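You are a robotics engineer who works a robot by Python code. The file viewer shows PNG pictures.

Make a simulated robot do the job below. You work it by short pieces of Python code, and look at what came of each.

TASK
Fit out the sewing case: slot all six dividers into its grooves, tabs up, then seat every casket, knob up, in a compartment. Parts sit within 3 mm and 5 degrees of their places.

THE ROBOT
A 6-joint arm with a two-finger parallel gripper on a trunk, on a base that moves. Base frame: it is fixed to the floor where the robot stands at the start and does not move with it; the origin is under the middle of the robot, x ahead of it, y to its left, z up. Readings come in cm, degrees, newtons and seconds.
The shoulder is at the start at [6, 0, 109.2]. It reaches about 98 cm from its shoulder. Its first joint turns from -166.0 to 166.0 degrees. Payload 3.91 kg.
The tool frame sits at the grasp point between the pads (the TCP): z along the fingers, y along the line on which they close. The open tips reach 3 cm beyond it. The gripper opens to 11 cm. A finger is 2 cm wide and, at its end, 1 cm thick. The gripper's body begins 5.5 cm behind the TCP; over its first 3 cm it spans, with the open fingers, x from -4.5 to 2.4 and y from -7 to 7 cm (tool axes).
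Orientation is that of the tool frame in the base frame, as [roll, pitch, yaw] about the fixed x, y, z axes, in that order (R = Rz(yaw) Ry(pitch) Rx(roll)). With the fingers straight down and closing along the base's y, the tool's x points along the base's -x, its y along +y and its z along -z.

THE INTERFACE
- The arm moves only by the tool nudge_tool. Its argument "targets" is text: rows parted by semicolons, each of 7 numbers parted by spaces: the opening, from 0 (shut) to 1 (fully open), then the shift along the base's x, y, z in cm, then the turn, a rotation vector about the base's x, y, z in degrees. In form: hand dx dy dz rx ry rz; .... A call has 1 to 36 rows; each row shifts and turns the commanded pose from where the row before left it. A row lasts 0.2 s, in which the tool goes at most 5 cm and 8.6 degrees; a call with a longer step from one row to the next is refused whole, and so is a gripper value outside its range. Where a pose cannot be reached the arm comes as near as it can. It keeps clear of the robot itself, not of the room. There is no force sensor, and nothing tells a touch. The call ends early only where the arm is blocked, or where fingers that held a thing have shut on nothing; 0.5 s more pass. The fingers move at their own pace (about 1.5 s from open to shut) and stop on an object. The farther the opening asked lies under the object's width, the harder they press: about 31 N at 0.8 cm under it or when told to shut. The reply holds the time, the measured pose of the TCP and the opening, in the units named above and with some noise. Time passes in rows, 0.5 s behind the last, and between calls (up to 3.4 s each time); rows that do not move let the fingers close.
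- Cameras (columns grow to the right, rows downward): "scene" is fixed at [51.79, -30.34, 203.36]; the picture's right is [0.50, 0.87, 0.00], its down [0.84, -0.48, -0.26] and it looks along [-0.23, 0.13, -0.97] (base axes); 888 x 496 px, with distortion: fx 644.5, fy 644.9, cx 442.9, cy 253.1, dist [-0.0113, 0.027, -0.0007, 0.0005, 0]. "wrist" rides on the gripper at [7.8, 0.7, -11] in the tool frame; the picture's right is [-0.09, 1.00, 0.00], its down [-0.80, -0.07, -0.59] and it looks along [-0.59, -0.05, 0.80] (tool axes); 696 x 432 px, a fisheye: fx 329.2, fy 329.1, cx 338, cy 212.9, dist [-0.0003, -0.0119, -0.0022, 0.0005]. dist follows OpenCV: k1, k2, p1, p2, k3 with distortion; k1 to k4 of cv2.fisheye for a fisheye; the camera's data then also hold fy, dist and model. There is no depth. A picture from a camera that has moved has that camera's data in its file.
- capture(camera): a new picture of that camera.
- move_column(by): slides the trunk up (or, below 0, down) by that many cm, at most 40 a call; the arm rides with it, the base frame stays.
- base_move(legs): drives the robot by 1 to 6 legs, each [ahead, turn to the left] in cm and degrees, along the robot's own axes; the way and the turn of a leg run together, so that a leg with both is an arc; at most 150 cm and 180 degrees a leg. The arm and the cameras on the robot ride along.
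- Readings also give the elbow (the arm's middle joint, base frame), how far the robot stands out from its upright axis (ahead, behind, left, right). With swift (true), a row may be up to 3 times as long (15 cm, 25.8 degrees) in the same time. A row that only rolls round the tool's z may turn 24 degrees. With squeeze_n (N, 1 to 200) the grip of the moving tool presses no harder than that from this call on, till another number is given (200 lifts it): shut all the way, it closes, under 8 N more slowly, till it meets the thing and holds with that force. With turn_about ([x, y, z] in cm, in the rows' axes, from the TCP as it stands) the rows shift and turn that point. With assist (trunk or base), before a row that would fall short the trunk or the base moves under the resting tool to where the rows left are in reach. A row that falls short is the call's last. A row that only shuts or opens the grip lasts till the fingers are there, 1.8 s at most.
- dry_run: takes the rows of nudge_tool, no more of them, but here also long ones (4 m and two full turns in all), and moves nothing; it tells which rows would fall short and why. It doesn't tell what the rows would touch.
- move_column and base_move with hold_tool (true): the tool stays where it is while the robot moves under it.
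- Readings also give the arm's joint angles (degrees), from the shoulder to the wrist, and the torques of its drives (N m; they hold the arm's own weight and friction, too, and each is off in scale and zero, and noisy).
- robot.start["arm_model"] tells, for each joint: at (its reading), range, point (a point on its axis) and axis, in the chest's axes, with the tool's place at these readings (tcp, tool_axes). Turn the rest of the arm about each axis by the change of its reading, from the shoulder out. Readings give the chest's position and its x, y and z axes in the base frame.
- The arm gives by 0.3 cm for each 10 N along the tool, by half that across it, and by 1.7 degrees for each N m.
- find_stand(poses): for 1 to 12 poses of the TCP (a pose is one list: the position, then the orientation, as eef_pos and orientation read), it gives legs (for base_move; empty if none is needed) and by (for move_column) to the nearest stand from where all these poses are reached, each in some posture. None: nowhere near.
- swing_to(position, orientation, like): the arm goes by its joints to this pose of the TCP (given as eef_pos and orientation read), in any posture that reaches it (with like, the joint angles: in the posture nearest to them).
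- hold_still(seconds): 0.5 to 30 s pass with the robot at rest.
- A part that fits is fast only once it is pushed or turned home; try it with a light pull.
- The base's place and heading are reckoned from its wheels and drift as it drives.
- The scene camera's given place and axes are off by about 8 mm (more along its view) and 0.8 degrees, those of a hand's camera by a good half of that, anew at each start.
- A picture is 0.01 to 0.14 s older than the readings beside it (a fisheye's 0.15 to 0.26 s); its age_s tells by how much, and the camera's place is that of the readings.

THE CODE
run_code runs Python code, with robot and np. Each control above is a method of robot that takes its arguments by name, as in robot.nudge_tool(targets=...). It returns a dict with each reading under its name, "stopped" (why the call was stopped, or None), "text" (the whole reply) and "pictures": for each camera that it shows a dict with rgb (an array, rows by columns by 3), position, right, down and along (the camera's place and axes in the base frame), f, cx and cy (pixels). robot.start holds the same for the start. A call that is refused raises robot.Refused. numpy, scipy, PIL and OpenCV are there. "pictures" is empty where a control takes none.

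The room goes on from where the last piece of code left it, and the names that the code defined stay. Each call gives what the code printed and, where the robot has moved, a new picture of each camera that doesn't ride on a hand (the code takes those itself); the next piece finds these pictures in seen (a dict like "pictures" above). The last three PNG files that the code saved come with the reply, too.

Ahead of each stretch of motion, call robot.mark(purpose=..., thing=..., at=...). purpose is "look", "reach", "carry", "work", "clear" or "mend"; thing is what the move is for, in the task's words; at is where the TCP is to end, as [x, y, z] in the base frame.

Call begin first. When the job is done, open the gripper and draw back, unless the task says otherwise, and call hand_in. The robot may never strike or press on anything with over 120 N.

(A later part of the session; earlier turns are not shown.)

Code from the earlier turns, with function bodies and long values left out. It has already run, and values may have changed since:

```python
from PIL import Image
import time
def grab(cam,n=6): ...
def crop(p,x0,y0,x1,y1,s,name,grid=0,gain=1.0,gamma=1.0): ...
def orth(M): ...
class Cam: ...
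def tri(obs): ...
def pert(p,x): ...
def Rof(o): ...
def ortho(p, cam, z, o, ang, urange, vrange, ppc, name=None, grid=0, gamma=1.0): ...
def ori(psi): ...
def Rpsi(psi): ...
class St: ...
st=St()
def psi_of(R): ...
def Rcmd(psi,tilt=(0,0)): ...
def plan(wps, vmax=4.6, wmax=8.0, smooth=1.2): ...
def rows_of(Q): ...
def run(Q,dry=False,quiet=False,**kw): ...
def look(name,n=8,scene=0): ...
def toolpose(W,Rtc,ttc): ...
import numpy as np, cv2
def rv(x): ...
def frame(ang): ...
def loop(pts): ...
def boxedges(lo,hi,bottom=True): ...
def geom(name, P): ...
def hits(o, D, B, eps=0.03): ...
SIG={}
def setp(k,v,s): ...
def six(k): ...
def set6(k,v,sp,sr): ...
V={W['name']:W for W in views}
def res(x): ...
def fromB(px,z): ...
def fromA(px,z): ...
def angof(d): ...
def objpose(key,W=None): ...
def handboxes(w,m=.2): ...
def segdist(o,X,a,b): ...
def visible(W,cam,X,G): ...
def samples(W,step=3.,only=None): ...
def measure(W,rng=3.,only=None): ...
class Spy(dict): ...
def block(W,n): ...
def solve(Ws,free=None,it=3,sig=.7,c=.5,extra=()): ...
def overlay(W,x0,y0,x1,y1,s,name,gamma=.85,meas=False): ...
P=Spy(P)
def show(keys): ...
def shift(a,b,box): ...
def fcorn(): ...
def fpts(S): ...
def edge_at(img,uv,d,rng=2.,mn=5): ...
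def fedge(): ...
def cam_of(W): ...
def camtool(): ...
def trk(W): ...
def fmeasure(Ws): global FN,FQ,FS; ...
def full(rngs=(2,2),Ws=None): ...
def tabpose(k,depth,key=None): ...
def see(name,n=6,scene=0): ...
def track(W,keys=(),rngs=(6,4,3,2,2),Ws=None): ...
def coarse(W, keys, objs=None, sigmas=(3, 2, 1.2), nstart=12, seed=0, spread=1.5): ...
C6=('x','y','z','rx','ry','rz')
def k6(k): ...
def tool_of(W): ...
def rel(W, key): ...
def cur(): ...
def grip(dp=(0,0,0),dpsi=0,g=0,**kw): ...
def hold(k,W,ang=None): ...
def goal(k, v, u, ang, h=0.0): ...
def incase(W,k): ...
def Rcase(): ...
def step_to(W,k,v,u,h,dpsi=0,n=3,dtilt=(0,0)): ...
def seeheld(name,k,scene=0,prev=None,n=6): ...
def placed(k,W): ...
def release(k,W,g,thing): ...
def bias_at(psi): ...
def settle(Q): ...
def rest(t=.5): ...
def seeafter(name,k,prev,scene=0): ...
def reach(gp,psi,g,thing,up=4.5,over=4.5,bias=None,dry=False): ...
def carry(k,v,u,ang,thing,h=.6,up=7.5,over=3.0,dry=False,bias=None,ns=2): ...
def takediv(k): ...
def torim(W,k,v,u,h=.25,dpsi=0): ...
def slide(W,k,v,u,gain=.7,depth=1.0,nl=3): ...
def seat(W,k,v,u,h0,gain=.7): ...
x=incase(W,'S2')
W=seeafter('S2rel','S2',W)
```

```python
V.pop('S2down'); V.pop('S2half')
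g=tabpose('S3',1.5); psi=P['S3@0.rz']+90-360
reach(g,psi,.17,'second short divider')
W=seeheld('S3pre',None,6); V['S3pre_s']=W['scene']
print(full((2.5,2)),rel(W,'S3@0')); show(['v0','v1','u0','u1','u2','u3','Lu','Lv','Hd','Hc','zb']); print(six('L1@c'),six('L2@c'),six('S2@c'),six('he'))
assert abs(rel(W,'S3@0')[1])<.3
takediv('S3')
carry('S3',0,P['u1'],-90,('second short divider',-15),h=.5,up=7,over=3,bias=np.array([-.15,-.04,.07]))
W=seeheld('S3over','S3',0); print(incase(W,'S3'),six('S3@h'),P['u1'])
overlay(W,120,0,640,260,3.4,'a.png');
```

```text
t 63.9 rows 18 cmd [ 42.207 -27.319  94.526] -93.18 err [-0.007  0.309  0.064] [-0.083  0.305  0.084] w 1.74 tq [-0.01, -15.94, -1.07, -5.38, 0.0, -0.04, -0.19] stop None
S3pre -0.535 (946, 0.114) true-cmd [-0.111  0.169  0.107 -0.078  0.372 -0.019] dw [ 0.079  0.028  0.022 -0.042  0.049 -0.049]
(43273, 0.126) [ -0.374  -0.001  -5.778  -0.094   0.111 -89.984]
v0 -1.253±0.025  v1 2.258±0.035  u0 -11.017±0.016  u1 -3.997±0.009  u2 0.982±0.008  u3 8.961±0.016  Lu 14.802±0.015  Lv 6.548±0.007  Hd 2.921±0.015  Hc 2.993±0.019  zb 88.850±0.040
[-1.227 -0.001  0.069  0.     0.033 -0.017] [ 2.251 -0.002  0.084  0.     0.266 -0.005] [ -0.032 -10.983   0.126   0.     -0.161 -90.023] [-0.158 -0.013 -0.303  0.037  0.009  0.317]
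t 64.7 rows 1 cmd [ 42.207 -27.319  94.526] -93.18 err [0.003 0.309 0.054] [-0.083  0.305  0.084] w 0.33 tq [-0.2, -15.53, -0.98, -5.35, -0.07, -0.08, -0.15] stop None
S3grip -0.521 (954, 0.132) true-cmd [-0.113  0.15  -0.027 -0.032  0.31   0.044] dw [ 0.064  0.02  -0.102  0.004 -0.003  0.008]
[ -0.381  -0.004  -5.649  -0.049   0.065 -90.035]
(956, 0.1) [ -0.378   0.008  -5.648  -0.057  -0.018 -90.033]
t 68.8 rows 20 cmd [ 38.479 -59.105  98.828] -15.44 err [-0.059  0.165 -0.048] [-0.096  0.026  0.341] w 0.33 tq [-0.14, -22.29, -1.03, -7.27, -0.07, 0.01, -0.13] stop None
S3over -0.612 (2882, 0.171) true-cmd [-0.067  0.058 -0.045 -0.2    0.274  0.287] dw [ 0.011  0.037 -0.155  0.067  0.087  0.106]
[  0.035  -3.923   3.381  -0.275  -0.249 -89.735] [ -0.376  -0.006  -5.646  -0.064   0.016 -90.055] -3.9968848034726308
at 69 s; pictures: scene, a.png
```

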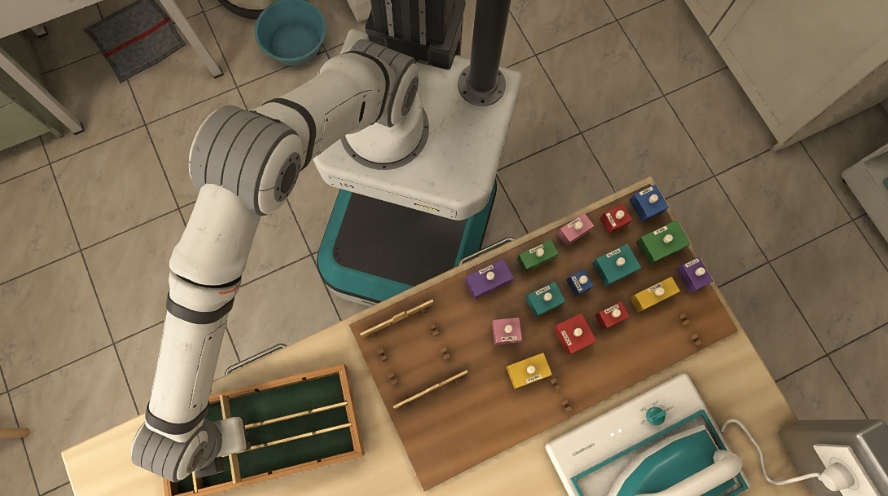

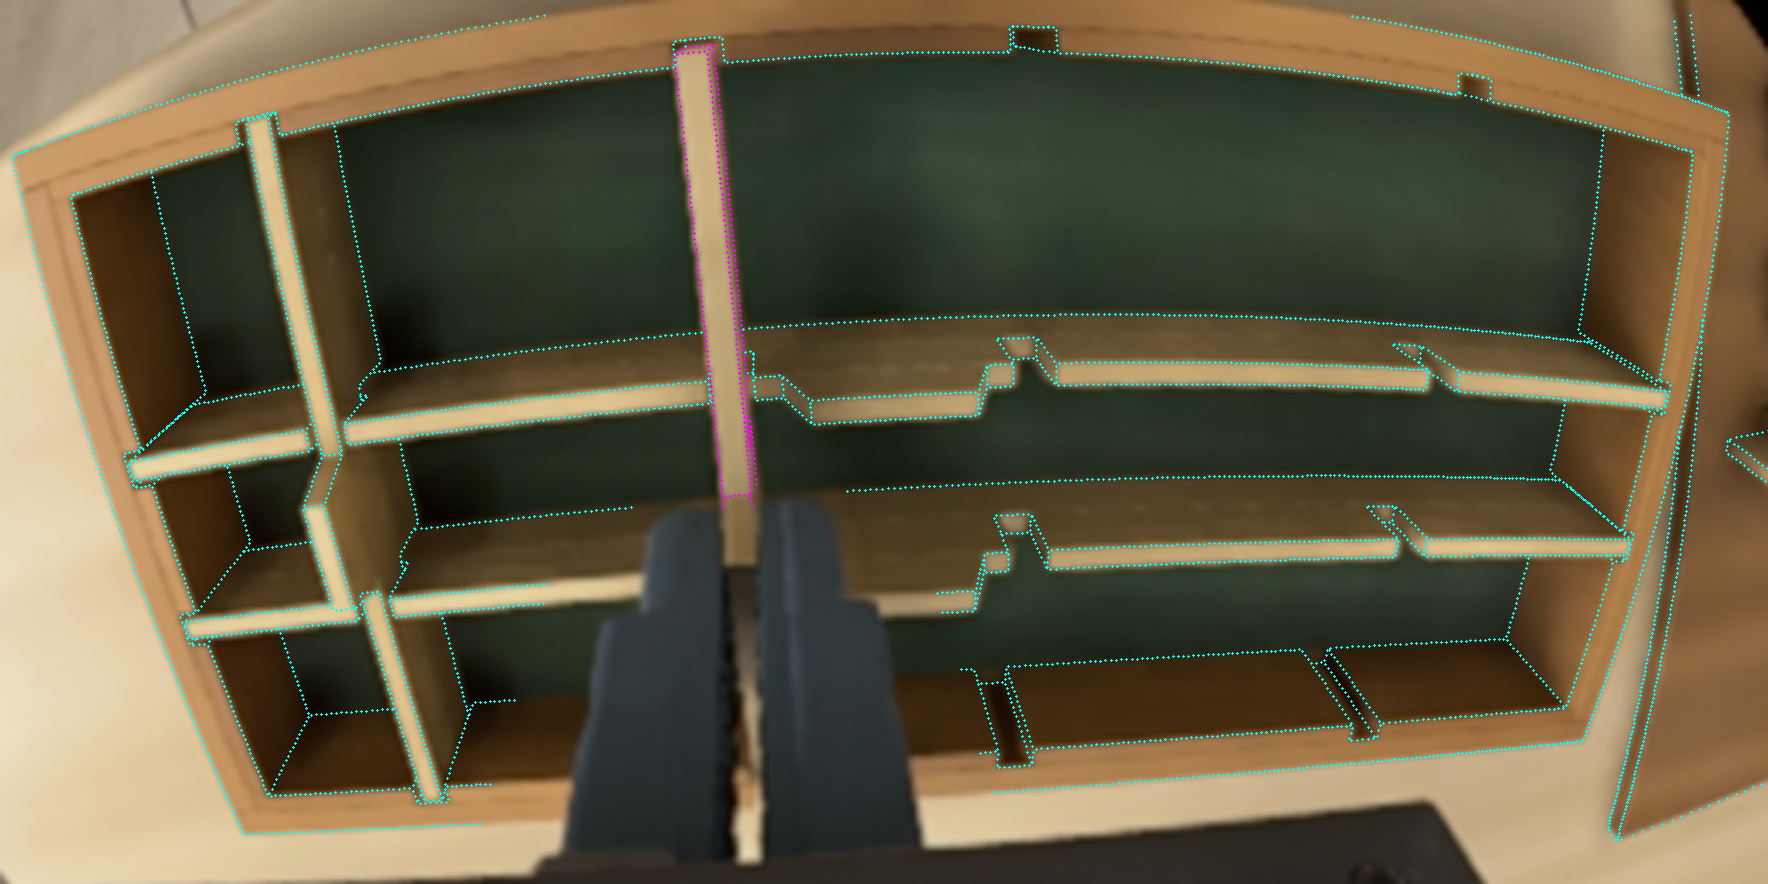

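```python
def wrap(a,m=180): return (a+m/2)%m-m/2
def slide(W,k,v,u,gain=.7,depth=1.0,nl=3,dpsi=0):
    x=incase(W,k); d=Rcase()@[v-x[0],u-x[1],0]*gain; gap=x[2]-.1-P['Hc']; a=cur(); Q=[]; tq=st.last['joint torques'][1]
    for i in range(1,nl+1): q=a.copy(); q[:3]+=(d+[0,0,-max(gap-.06,0)])*i/nl; q[3]+=dpsi*i/nl; Q.append(q)
    for f in (.15,.5,.85,1,1): q=Q[nl-1].copy(); q[2]-=(depth+min(gap,.06))*f; Q.append(q)
    r=run(np.array(Q)); dt=r['joint torques'][1]-tq; print(' shoulder torque change %.2f'%dt); return dt
def seat(W,k,v,u,h0,gain=.7,dpsi=0):
    x=incase(W,k); d=Rcase()@[v-x[0],u-x[1],0]*gain; tq=st.last['joint torques'][1]
    r=run(settle(plan([dict(p=st.p+d+[0,0,h0-x[2]],psi=st.psi+dpsi,v=.8)],smooth=.8))); print(' shoulder torque change %.2f'%(r['joint torques'][1]-tq))
def putshort(k,u,thing):
    W=V[k+'over']; x=incase(W,k); assert abs(x[0])<.2 and abs(x[1]-u)<.22
    dt=slide(W,k,0,u,dpsi=-.5*wrap(x[5]+90))
    for c,s_ in zip(C6,[.05,.03,.05,1,.2,.15]): SIG[k+'@h.'+c]=s_
    W=seeheld(k+'half',k,0,W); x=incase(W,k); print(x,six(k+'@h'))
    assert dt<1.5 and x[2]<2.35 and abs(x[3])<1
    seat(W,k,0,u,.02,dpsi=-.5*wrap(x[5]+90))
    W=seeheld(k+'down',k,0,W); x=incase(W,k); print(x,six(k+'@h'))
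    assert x[2]<.25 and abs(x[3])<1
    release(k,W,.15,thing); V.pop(k+'down'); V.pop(k+'half')
    return seeafter(k+'rel',k,W)
W=putshort('S3',-4.0,'second short divider')
overlay(W,120,0,640,260,3.4,'a.png');
```

```text
t 70.7 rows 8 cmd [ 38.441 -59.15   97.54 ] -15.57 err [-0.041  0.13   0.08 ] [-0.139  0.246 -0.027] w 0.33 tq [-0.24, -21.81, -0.98, -7.32, 0.01, -0.05, -0.09] stop None
 shoulder torque change 0.48
S3half -0.624 (2870, 0.179) true-cmd [-0.066  0.053  0.011 -0.213  0.297 -0.069] dw [-0.094 -0.044  0.087 -0.071  0.116  0.105]
[  0.009  -3.981   2.151  -0.406  -0.266 -90.153] [ -0.377  -0.008  -5.644  -0.177   0.018 -89.985]
t 72.0 rows 6 cmd [ 38.432 -59.161  95.409] -15.5 err [-0.102  0.131  0.161] [-0.289  0.08  -0.003] w 0.33 tq [-1.46, -20.23, -1.06, -5.65, 0.33, -0.06, -0.05] stop None
 shoulder torque change 1.58
S3down -0.625 (2815, 0.234) true-cmd [-0.1    0.077  0.108 -0.345  0.112 -0.069] dw [ 0.051 -0.039 -0.061  0.004 -0.038  0.052]
[ -0.016  -3.989   0.115  -0.16   -0.344 -90.084] [ -0.378  -0.008  -5.645  -0.144   0.019 -89.992]
t 72.8 rows 1 cmd [ 38.432 -59.161  95.409] -15.5 err [ 0.088  0.281 -0.149] [-0.289  0.08  -0.003] w 1.63 tq [0.01, -22.3, -1.02, -7.11, -0.09, 0.05, -0.15] stop None
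S3rel -0.635 (2816, 0.235) true-cmd [-0.025  0.175 -0.055 -0.467  0.117 -0.061] dw [ 0.046 -0.042 -0.06  -0.092 -0.075  0.092]
 placed S3 (2818, 0.233) [ -0.01   -4.001   0.11    0.     -0.241 -90.037]
at 73 s; pictures: scene, a.png
```

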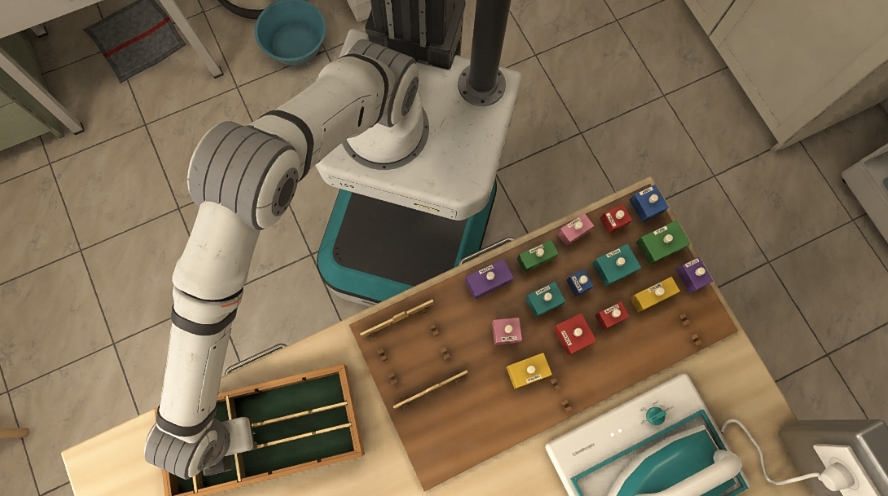

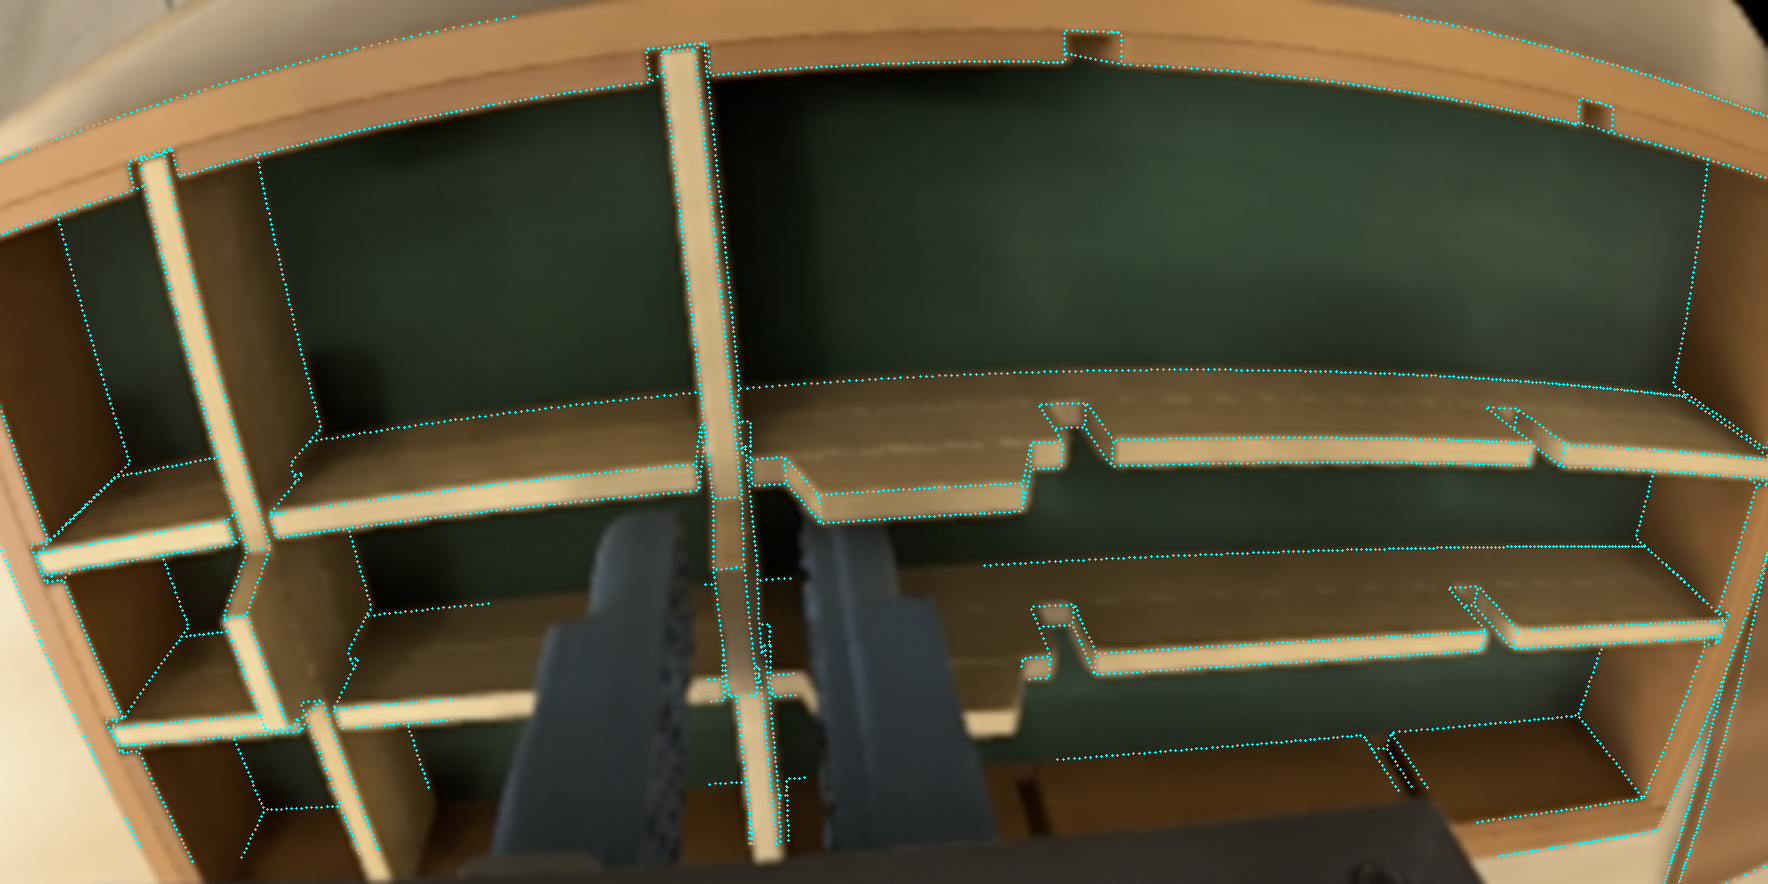

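```python
g=tabpose('S4',1.5); psi=P['S4@0.rz']+90
reach(g,psi,.17,'third short divider')
W=seeheld('S4pre',None,0)
for k,s_ in [('wf',.003),('wcx',1),('wcy',1),('wk',.003),('wa',.001)]: setp(k,0,s_)
t=time.time(); print(full((2.5,2)),rel(W,'S4@0'),time.time()-t); show(['v0','v1','u0','u1','u2','u3','Lu','Lv','Hd','Hc','zb','wcx','wcy','bw']); print([P[k] for k in('wf','wk','wa')]); print(six('L1@c'),six('L2@c'),six('S2@c'),six('S3@c'),six('he'))
print([(n,trk(V[n])) for n in ('S3over','S3rel')])
assert abs(rel(W,'S4@0')[1])<.3
takediv('S4')
carry('S4',0,.99,-90,('third short divider',-15),h=.5,up=7,over=3,bias=np.array([-.09,.04,.0]))
W=seeheld('S4over','S4',0); print(incase(W,'S4'),six('S4@h'),P['u2'])
overlay(W,60,0,600,260,3.3,'a.png');
```

```text
t 77.1 rows 21 cmd [ 46.55  -26.689  94.525] 86.81 err [-0.03   0.249  0.035] [-0.1    0.005  0.186] w 1.92 tq [-0.25, -17.58, -1.07, -5.56, -0.08, -0.11, -0.13] stop None
S4pre -0.551 (633, 0.125) true-cmd [-0.068  0.101  0.168 -0.076 -0.021  0.157] dw [ 0.044  0.028  0.192  0.074 -0.01   0.016]
(50566, 0.127) [ -0.428  -0.119  -5.854   0.098   0.143 -90.135] 14.910560369491577
v0 -1.262±0.025  v1 2.258±0.032  u0 -11.021±0.014  u1 -4.002±0.008  u2 0.987±0.007  u3 8.977±0.013  Lu 14.801±0.015  Lv 6.548±0.006  Hd 2.931±0.013  Hc 2.998±0.018  zb 88.840±0.036  wcx 0.309±0.264  wcy 0.021±0.161  bw 0.582±0.030
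[np.float64(0.0012672148766073358), np.float64(-0.0003249802963248373), np.float64(0.00028668973437607863)]
[-1.232 -0.003  0.049  0.     0.024 -0.055] [ 2.248 -0.008  0.067  0.     0.279 -0.052] [ -0.013 -10.978   0.067   0.      0.083 -90.029] [ -0.02   -3.99    0.098   0.     -0.272 -90.059] [-0.139 -0.013 -0.318 -0.009 -0.021  0.281]
[('S3over', array([-0.077,  0.076, -0.03 , -0.225,  0.276,  0.262])), ('S3rel', array([-0.03 ,  0.188, -0.049, -0.462,  0.134, -0.08 ]))]
t 78.0 rows 2 cmd [ 46.669 -26.696  94.525] 86.81 err [-0.179  0.186  0.125] [-0.1    0.005  0.186] w 0.3 tq [-0.25, -17.69, -1.0, -5.68, -0.08, -0.06, -0.14] stop None
S4grip -0.538 (535, 0.11) true-cmd [-0.063  0.104  0.025 -0.116 -0.096  0.121] dw [ 0.02  -0.113 -0.034  0.005 -0.06  -0.068]
[ -0.436   0.016  -5.711   0.111   0.224 -90.114]
(533, 0.101) [ -0.421   0.008  -5.705   0.036  -0.019 -90.067]
t 82.7 rows 23 cmd [ 39.786 -54.388  98.971] -15.39 err [-0.046  0.208 -0.131] [-0.219 -0.044  0.295] w 0.3 tq [-0.11, -20.26, -1.07, -7.25, -0.07, -0.05, -0.18] stop None
S4over -0.64 (3014, 0.17) true-cmd [-0.037  0.236 -0.139 -0.214  0.056  0.231] dw [-0.05   0.171  0.121 -0.012  0.07   0.108]
[ -0.02    1.157   3.352   0.138  -0.206 -89.724] [ -0.44   -0.005  -5.712   0.136   0.015 -90.022] 0.9866502084770199
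at 83 s; pictures: scene, a.png
```

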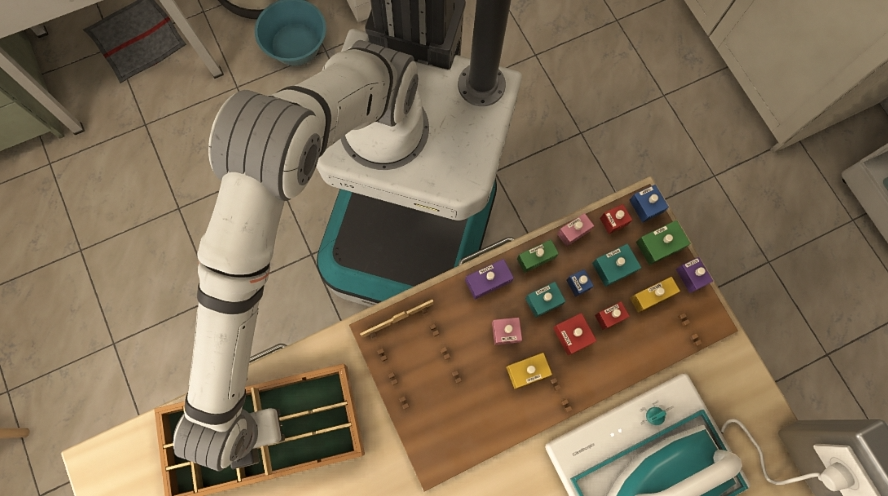

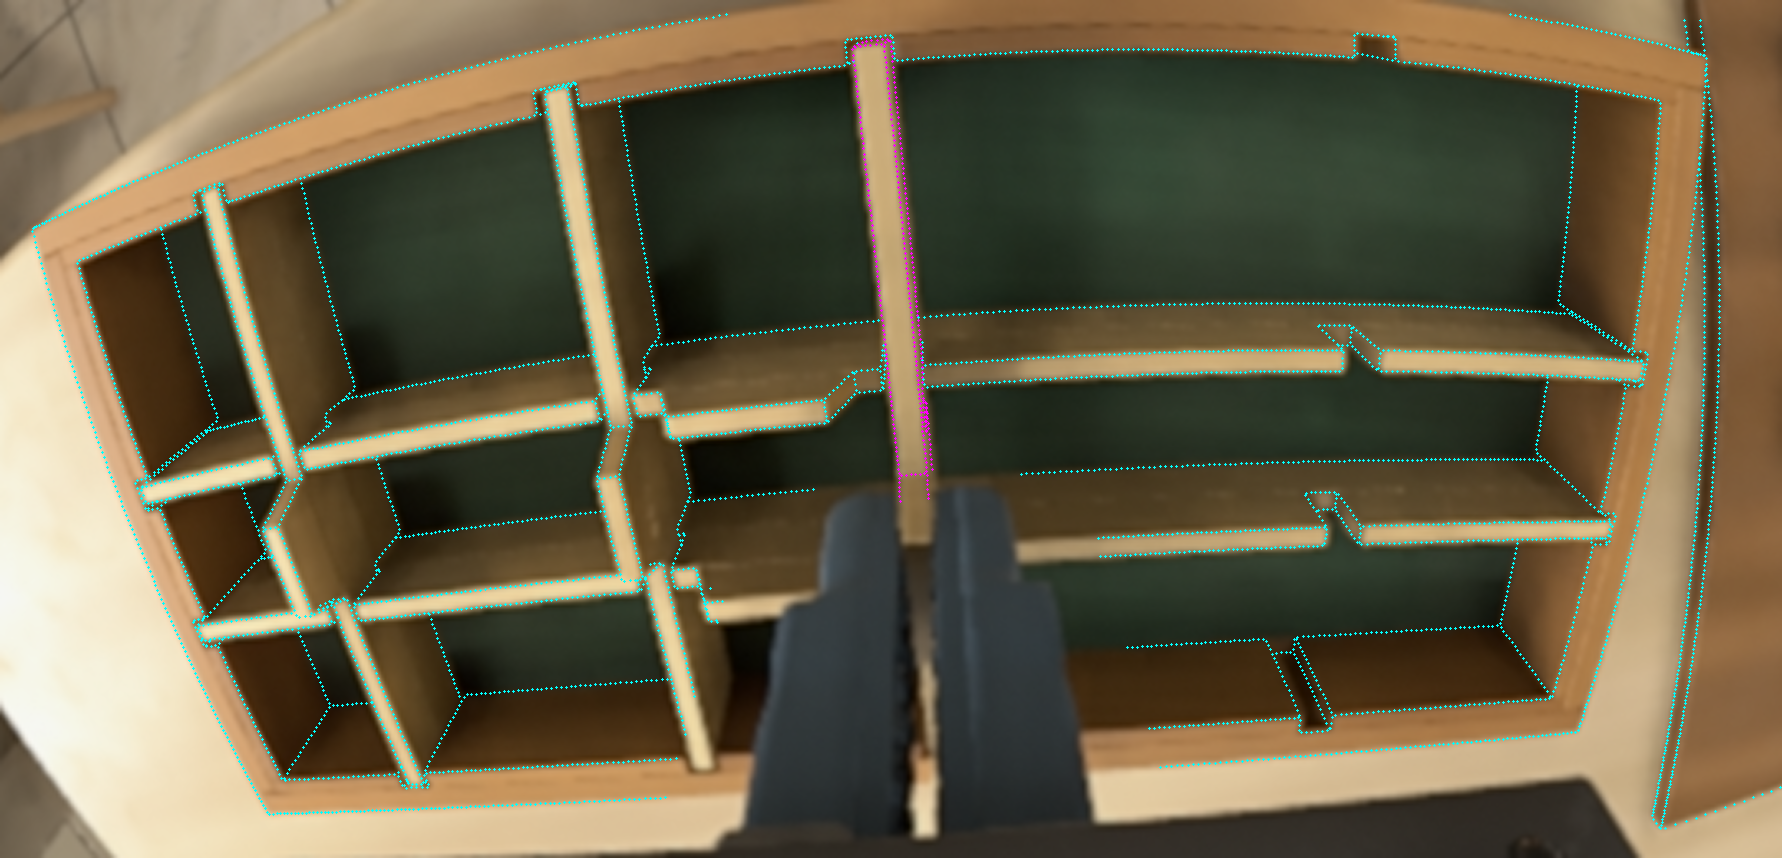

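```python
W=putshort('S4',.995,'third short divider')
overlay(W,60,0,600,260,3.3,'b.png')
g=tabpose('S1',1.55); psi=P['S1@0.rz']+90
reach(g,psi,.17,'fourth short divider',bias=[-.05,.11,.03])
W=seeheld('S1pre',None,0); print(rel(W,'S1@0'))
assert abs(rel(W,'S1@0')[1])<.3
takediv('S1')
carry('S1',0,8.99,-90,('fourth short divider',-15),h=.55,up=7,over=3,bias=np.array([-.06,.2,-.05]))
W=seeheld('S1over','S1',0); print(incase(W,'S1'),six('S1@h'),P['u3'])
overlay(W,60,0,600,260,3.3,'a.png');
```

```text
t 84.4 rows 8 cmd [ 39.769 -54.501  97.717] -15.53 err [-0.069  0.191 -0.017] [-0.123 -0.069 -0.067] w 0.3 tq [0.44, -20.0, -0.93, -5.69, -0.25, 0.29, -0.18] stop None
 shoulder torque change 0.26
S4half -0.645 (3020, 0.164) true-cmd [-0.111  0.163  0.01  -0.202  0.041 -0.081] dw [-0.067 -0.017 -0.078 -0.055  0.109 -0.04 ]
[ -0.053   0.956   2.25    0.171  -0.186 -90.165] [ -0.436  -0.007  -5.709   0.155   0.02  -90.013]
t 85.7 rows 6 cmd [ 39.812 -54.485  95.487] -15.45 err [-0.032  0.245  0.223] [-0.07   0.123 -0.05 ] w 0.3 tq [-0.4, -19.81, -1.04, -6.43, -0.12, 0.03, -0.09] stop None
 shoulder torque change 0.19
S4down -0.65 (2986, 0.19) true-cmd [-0.124  0.132  0.089 -0.159  0.067 -0.161] dw [-0.052 -0.136 -0.102 -0.091 -0.125  0.051]
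[ -0.027   0.954   0.098   0.18   -0.153 -90.152] [ -0.44   -0.006  -5.71    0.202   0.017 -90.004]
t 86.6 rows 1 cmd [ 39.812 -54.485  95.487] -15.45 err [-0.172  0.125  0.013] [-0.07   0.123 -0.05 ] w 1.7 tq [-0.16, -21.61, -1.04, -6.84, -0.06, 0.09, -0.12] stop None
S4rel -0.649 (2969, 0.196) true-cmd [-0.105  0.122 -0.086 -0.125  0.225 -0.147] dw [ 0.03   0.069 -0.082 -0.031  0.066  0.069]
 placed S4 (2957, 0.193) [ -0.034   0.955   0.08    0.     -0.234 -90.1  ]
t 91.0 rows 21 cmd [ 33.178 -25.919  94.483] 86.85 err [-0.288  0.259  0.017] [ 0.3   -0.016  0.148] w 1.7 tq [-0.62, -11.3, -1.04, -4.77, -0.09, -0.15, -0.1] stop None
S1pre -0.578 (363, 0.159) true-cmd [-0.221  0.146 -0.079  0.243 -0.078  0.091] dw [-0.011  0.056  0.004  0.04   0.032  0.074]
[ -0.548  -0.171  -5.561  -0.247  -0.061 -90.09 ]
t 91.7 rows 2 cmd [ 33.349 -25.929  94.483] 86.85 err [-0.249  0.239 -0.123] [-0.026 -0.499  0.248] w 0.32 tq [-0.1, -12.0, -0.91, -4.35, -0.01, -0.13, -0.16] stop None
S1grip -0.615 (325, 0.194) true-cmd [-0.25   0.204 -0.111 -0.025 -0.481  0.111] dw [ 0.097 -0.115 -0.058 -0.017  0.053  0.036]
[ -0.581   0.008  -5.532  -0.002   0.356 -90.111]
(318, 0.112) [ -0.571  -0.009  -5.528  -0.015   0.058 -90.159]
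t 96.4 rows 23 cmd [ 42.039 -46.861  98.895] -15.3 err [-0.119  0.081 -0.015] [-0.141  0.245  0.403] w 0.31 tq [-0.12, -19.05, -0.92, -6.98, -0.09, 0.03, -0.17] stop None
S1over -0.638 (2662, 0.175) true-cmd [-0.177  0.106 -0.04  -0.364  0.359  0.132] dw [-0.054 -0.015 -0.111 -0.137  0.083  0.043]
[ -0.113   8.828   3.561  -0.292  -0.42  -89.739] [ -0.573  -0.005  -5.527  -0.041   0.025 -90.032] 8.976556220430252
at 96 s; pictures: scene, b.png, a.png
```

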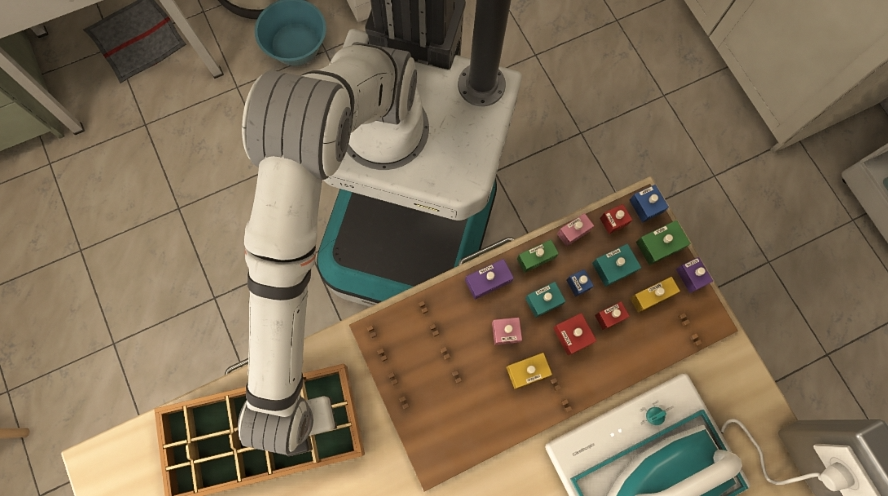

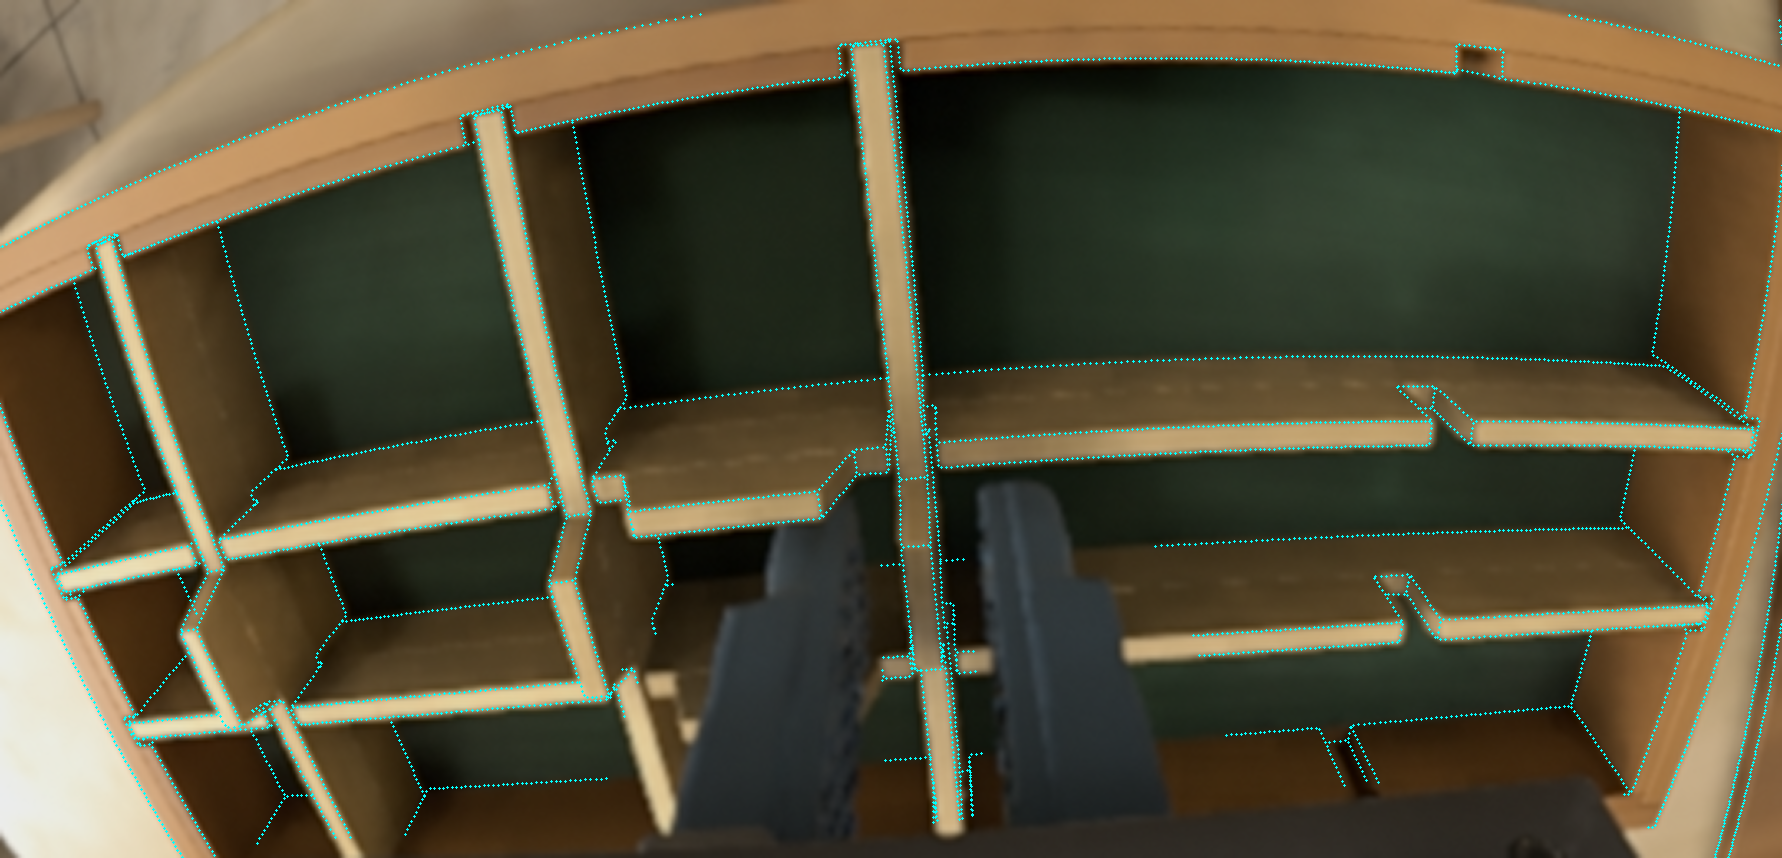

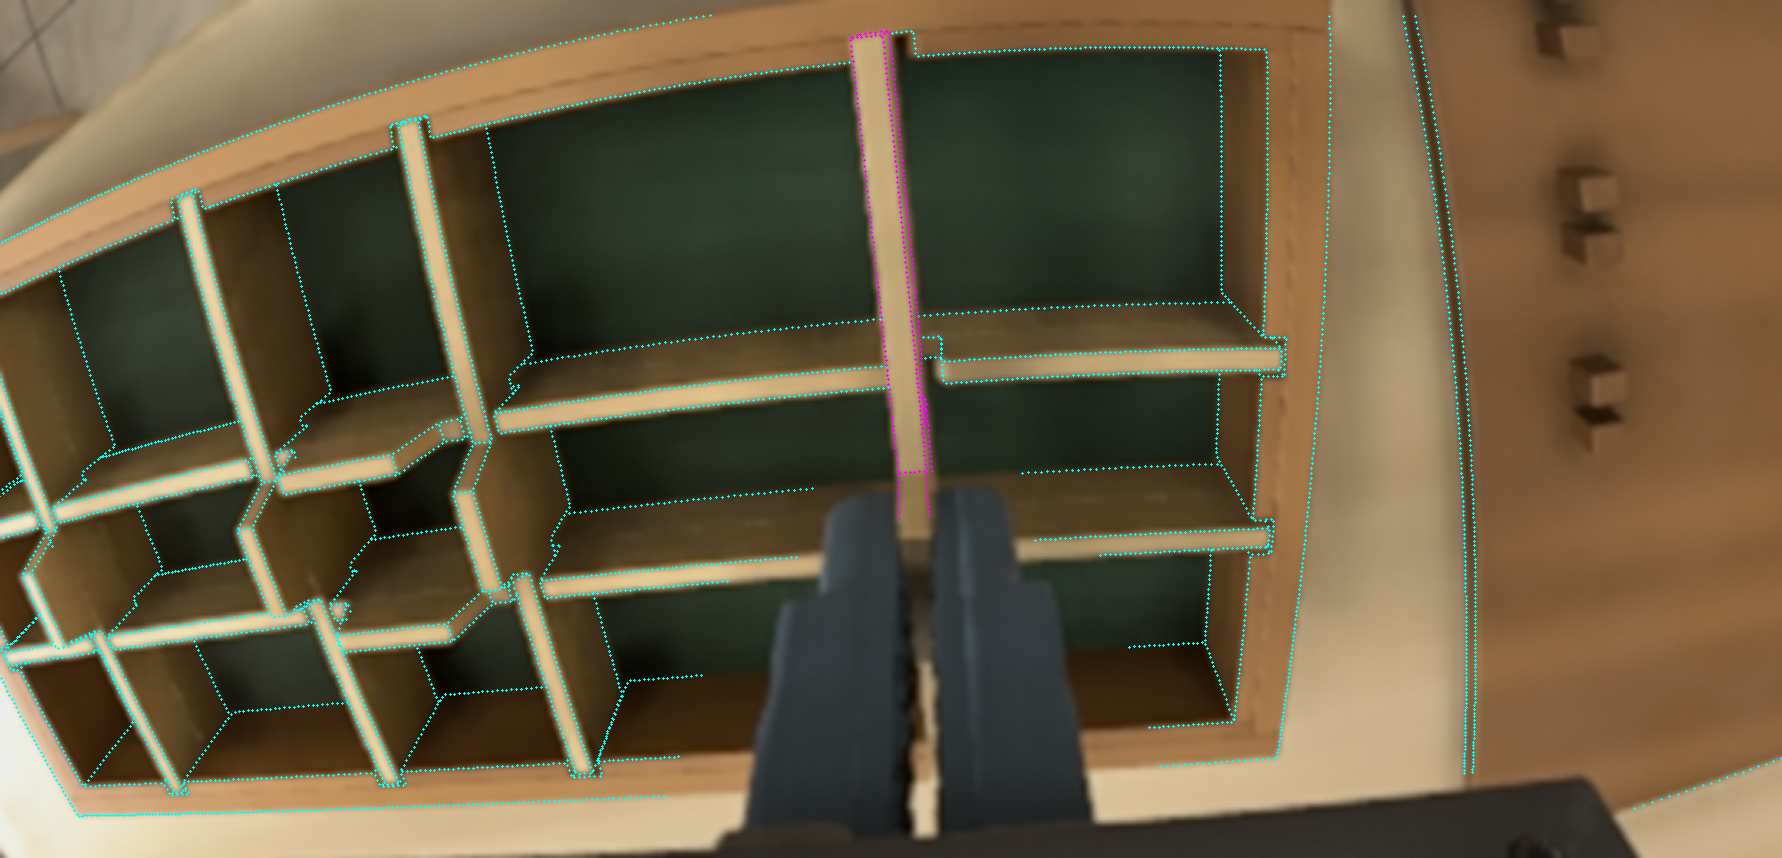

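```python
def torim(W,k,v,u,h=.22,dpsi=0,gain=.75,nl=3):
    x=incase(W,k); d=Rcase()@[(v-x[0])*gain,(u-x[1])*gain,min(0,P['Hc']+h-x[2])]; a=cur(); Q=[]
    for f in list(np.arange(1,nl+1)/nl)+[1,1]: q=a.copy(); q[:3]+=d*f; q[3]+=dpsi*f; Q.append(q)
    return run(np.array(Q))
W=V['S1over']; torim(W,'S1',0,8.995,.28,-.13)
W=seeheld('S1rim','S1',0,W); print(incase(W,'S1'))
```

```text
t 97.5 rows 5 cmd [ 42.154 -46.763  98.611] -15.43 err [-0.284  0.213  0.029] [-0.141  0.245  0.533] w 0.31 tq [-0.14, -19.22, -1.04, -6.72, -0.08, -0.04, -0.15] stop None
S1rim -0.642 (2664, 0.175) true-cmd [-0.18   0.038 -0.044 -0.375  0.361  0.284] dw [-0.027 -0.092 -0.003 -0.124  0.034 -0.027]
[ -0.012   8.886   3.274  -0.29   -0.433 -89.735]
at 98 s; pictures: scene
```

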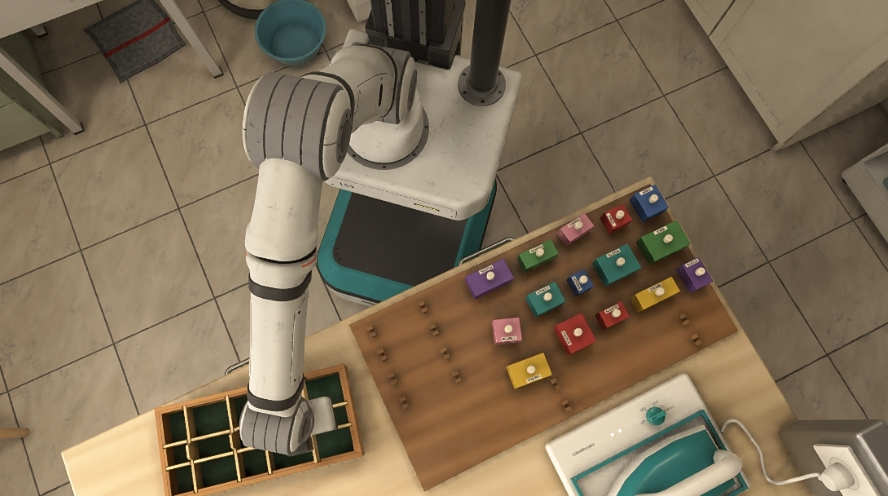

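```python
V['S1over0']=V['S1over']; V['S1over']=V.pop('S1rim')
W=putshort('S1',8.995,'fourth short divider')
overlay(W,60,0,600,260,3.3,'a.png')
# knob size
def knobfit():
    out=[]
    for vn,k,uv in [('L1pre','Kclasps',None),('C','Kclasps',None),('C','Khooks',None),('L2pre','Kclasps',None),('L1pre','Khooks',None),('L1pre','Krivets',None)]:
        W=V[vn]; c=cam_of(W); Ro,to=objpose(k+'@0'); u,v=c.proj(to+[0,0,P['Hk']+.9]); x0,y0=int(u-30),int(v-30)
        im=crop(W,x0,y0,x0+60,y0+60,9,'t.png'); a=np.linspace(0,2*np.pi,50)
        for z,r_ in((0,.5),(.35,.7),(1.8,.7)):
            for q in (c.proj(to+np.c_[r_*np.cos(a),r_*np.sin(a),0*a+P['Hk']+z])-[x0,y0]+.5)*9-.5: cv2.circle(im,(int(round(q[0])),int(round(q[1]))),1,(0,255,255),-1)
        out.append(im)
    Image.fromarray(np.vstack([np.hstack(out[:3]),np.hstack(out[3:])])).save('t.png')
knobfit()
```

```text
t 99.4 rows 8 cmd [ 42.182 -46.691  97.435] -15.57 err [-0.122  0.231 -0.035] [-0.235  0.273 -0.034] w 0.31 tq [-0.21, -18.74, -1.02, -6.53, -0.04, -0.06, -0.12] stop None
 shoulder torque change 0.48
S1half -0.651 (2668, 0.182) true-cmd [-0.155  0.091 -0.012 -0.39   0.411 -0.042] dw [-0.028 -0.091 -0.047 -0.151  0.085  0.043]
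[ -0.001   9.021   2.132  -0.384  -0.466 -90.16 ] [ -0.575  -0.006  -5.526  -0.093   0.02  -90.015]
t 100.7 rows 6 cmd [ 42.178 -46.709  95.323] -15.49 err [-0.148  0.129  0.117] [-0.385  0.107 -0.014] w 0.31 tq [0.0, -18.31, -1.08, -5.38, 0.07, -0.27, -0.21] stop None
 shoulder torque change 0.43
S1down -0.652 (2662, 0.167) true-cmd [-0.123  0.066  0.09  -0.41   0.364 -0.15 ] dw [-0.065  0.003  0.051 -0.012  0.23   0.062]
[  0.045   8.986   0.12   -0.25   -0.449 -90.231] [ -0.572  -0.007  -5.528  -0.01    0.044 -90.058]
t 101.3 rows 1 cmd [ 42.178 -46.709  95.323] -15.49 err [-0.188  0.189 -0.223] [-0.219 -0.043 -0.015] w 1.72 tq [-0.21, -19.85, -1.06, -6.43, -0.15, 0.08, -0.12] stop None
S1rel -0.662 (2679, 0.185) true-cmd [-0.107  0.043 -0.076 -0.47   0.15  -0.151] dw [ 0.094  0.102 -0.134 -0.034  0.067  0.106]
 placed S1 (2674, 0.178) [  0.042   8.991   0.107   0.     -0.156 -90.179]
at 101 s; pictures: scene, a.png, t.png
```

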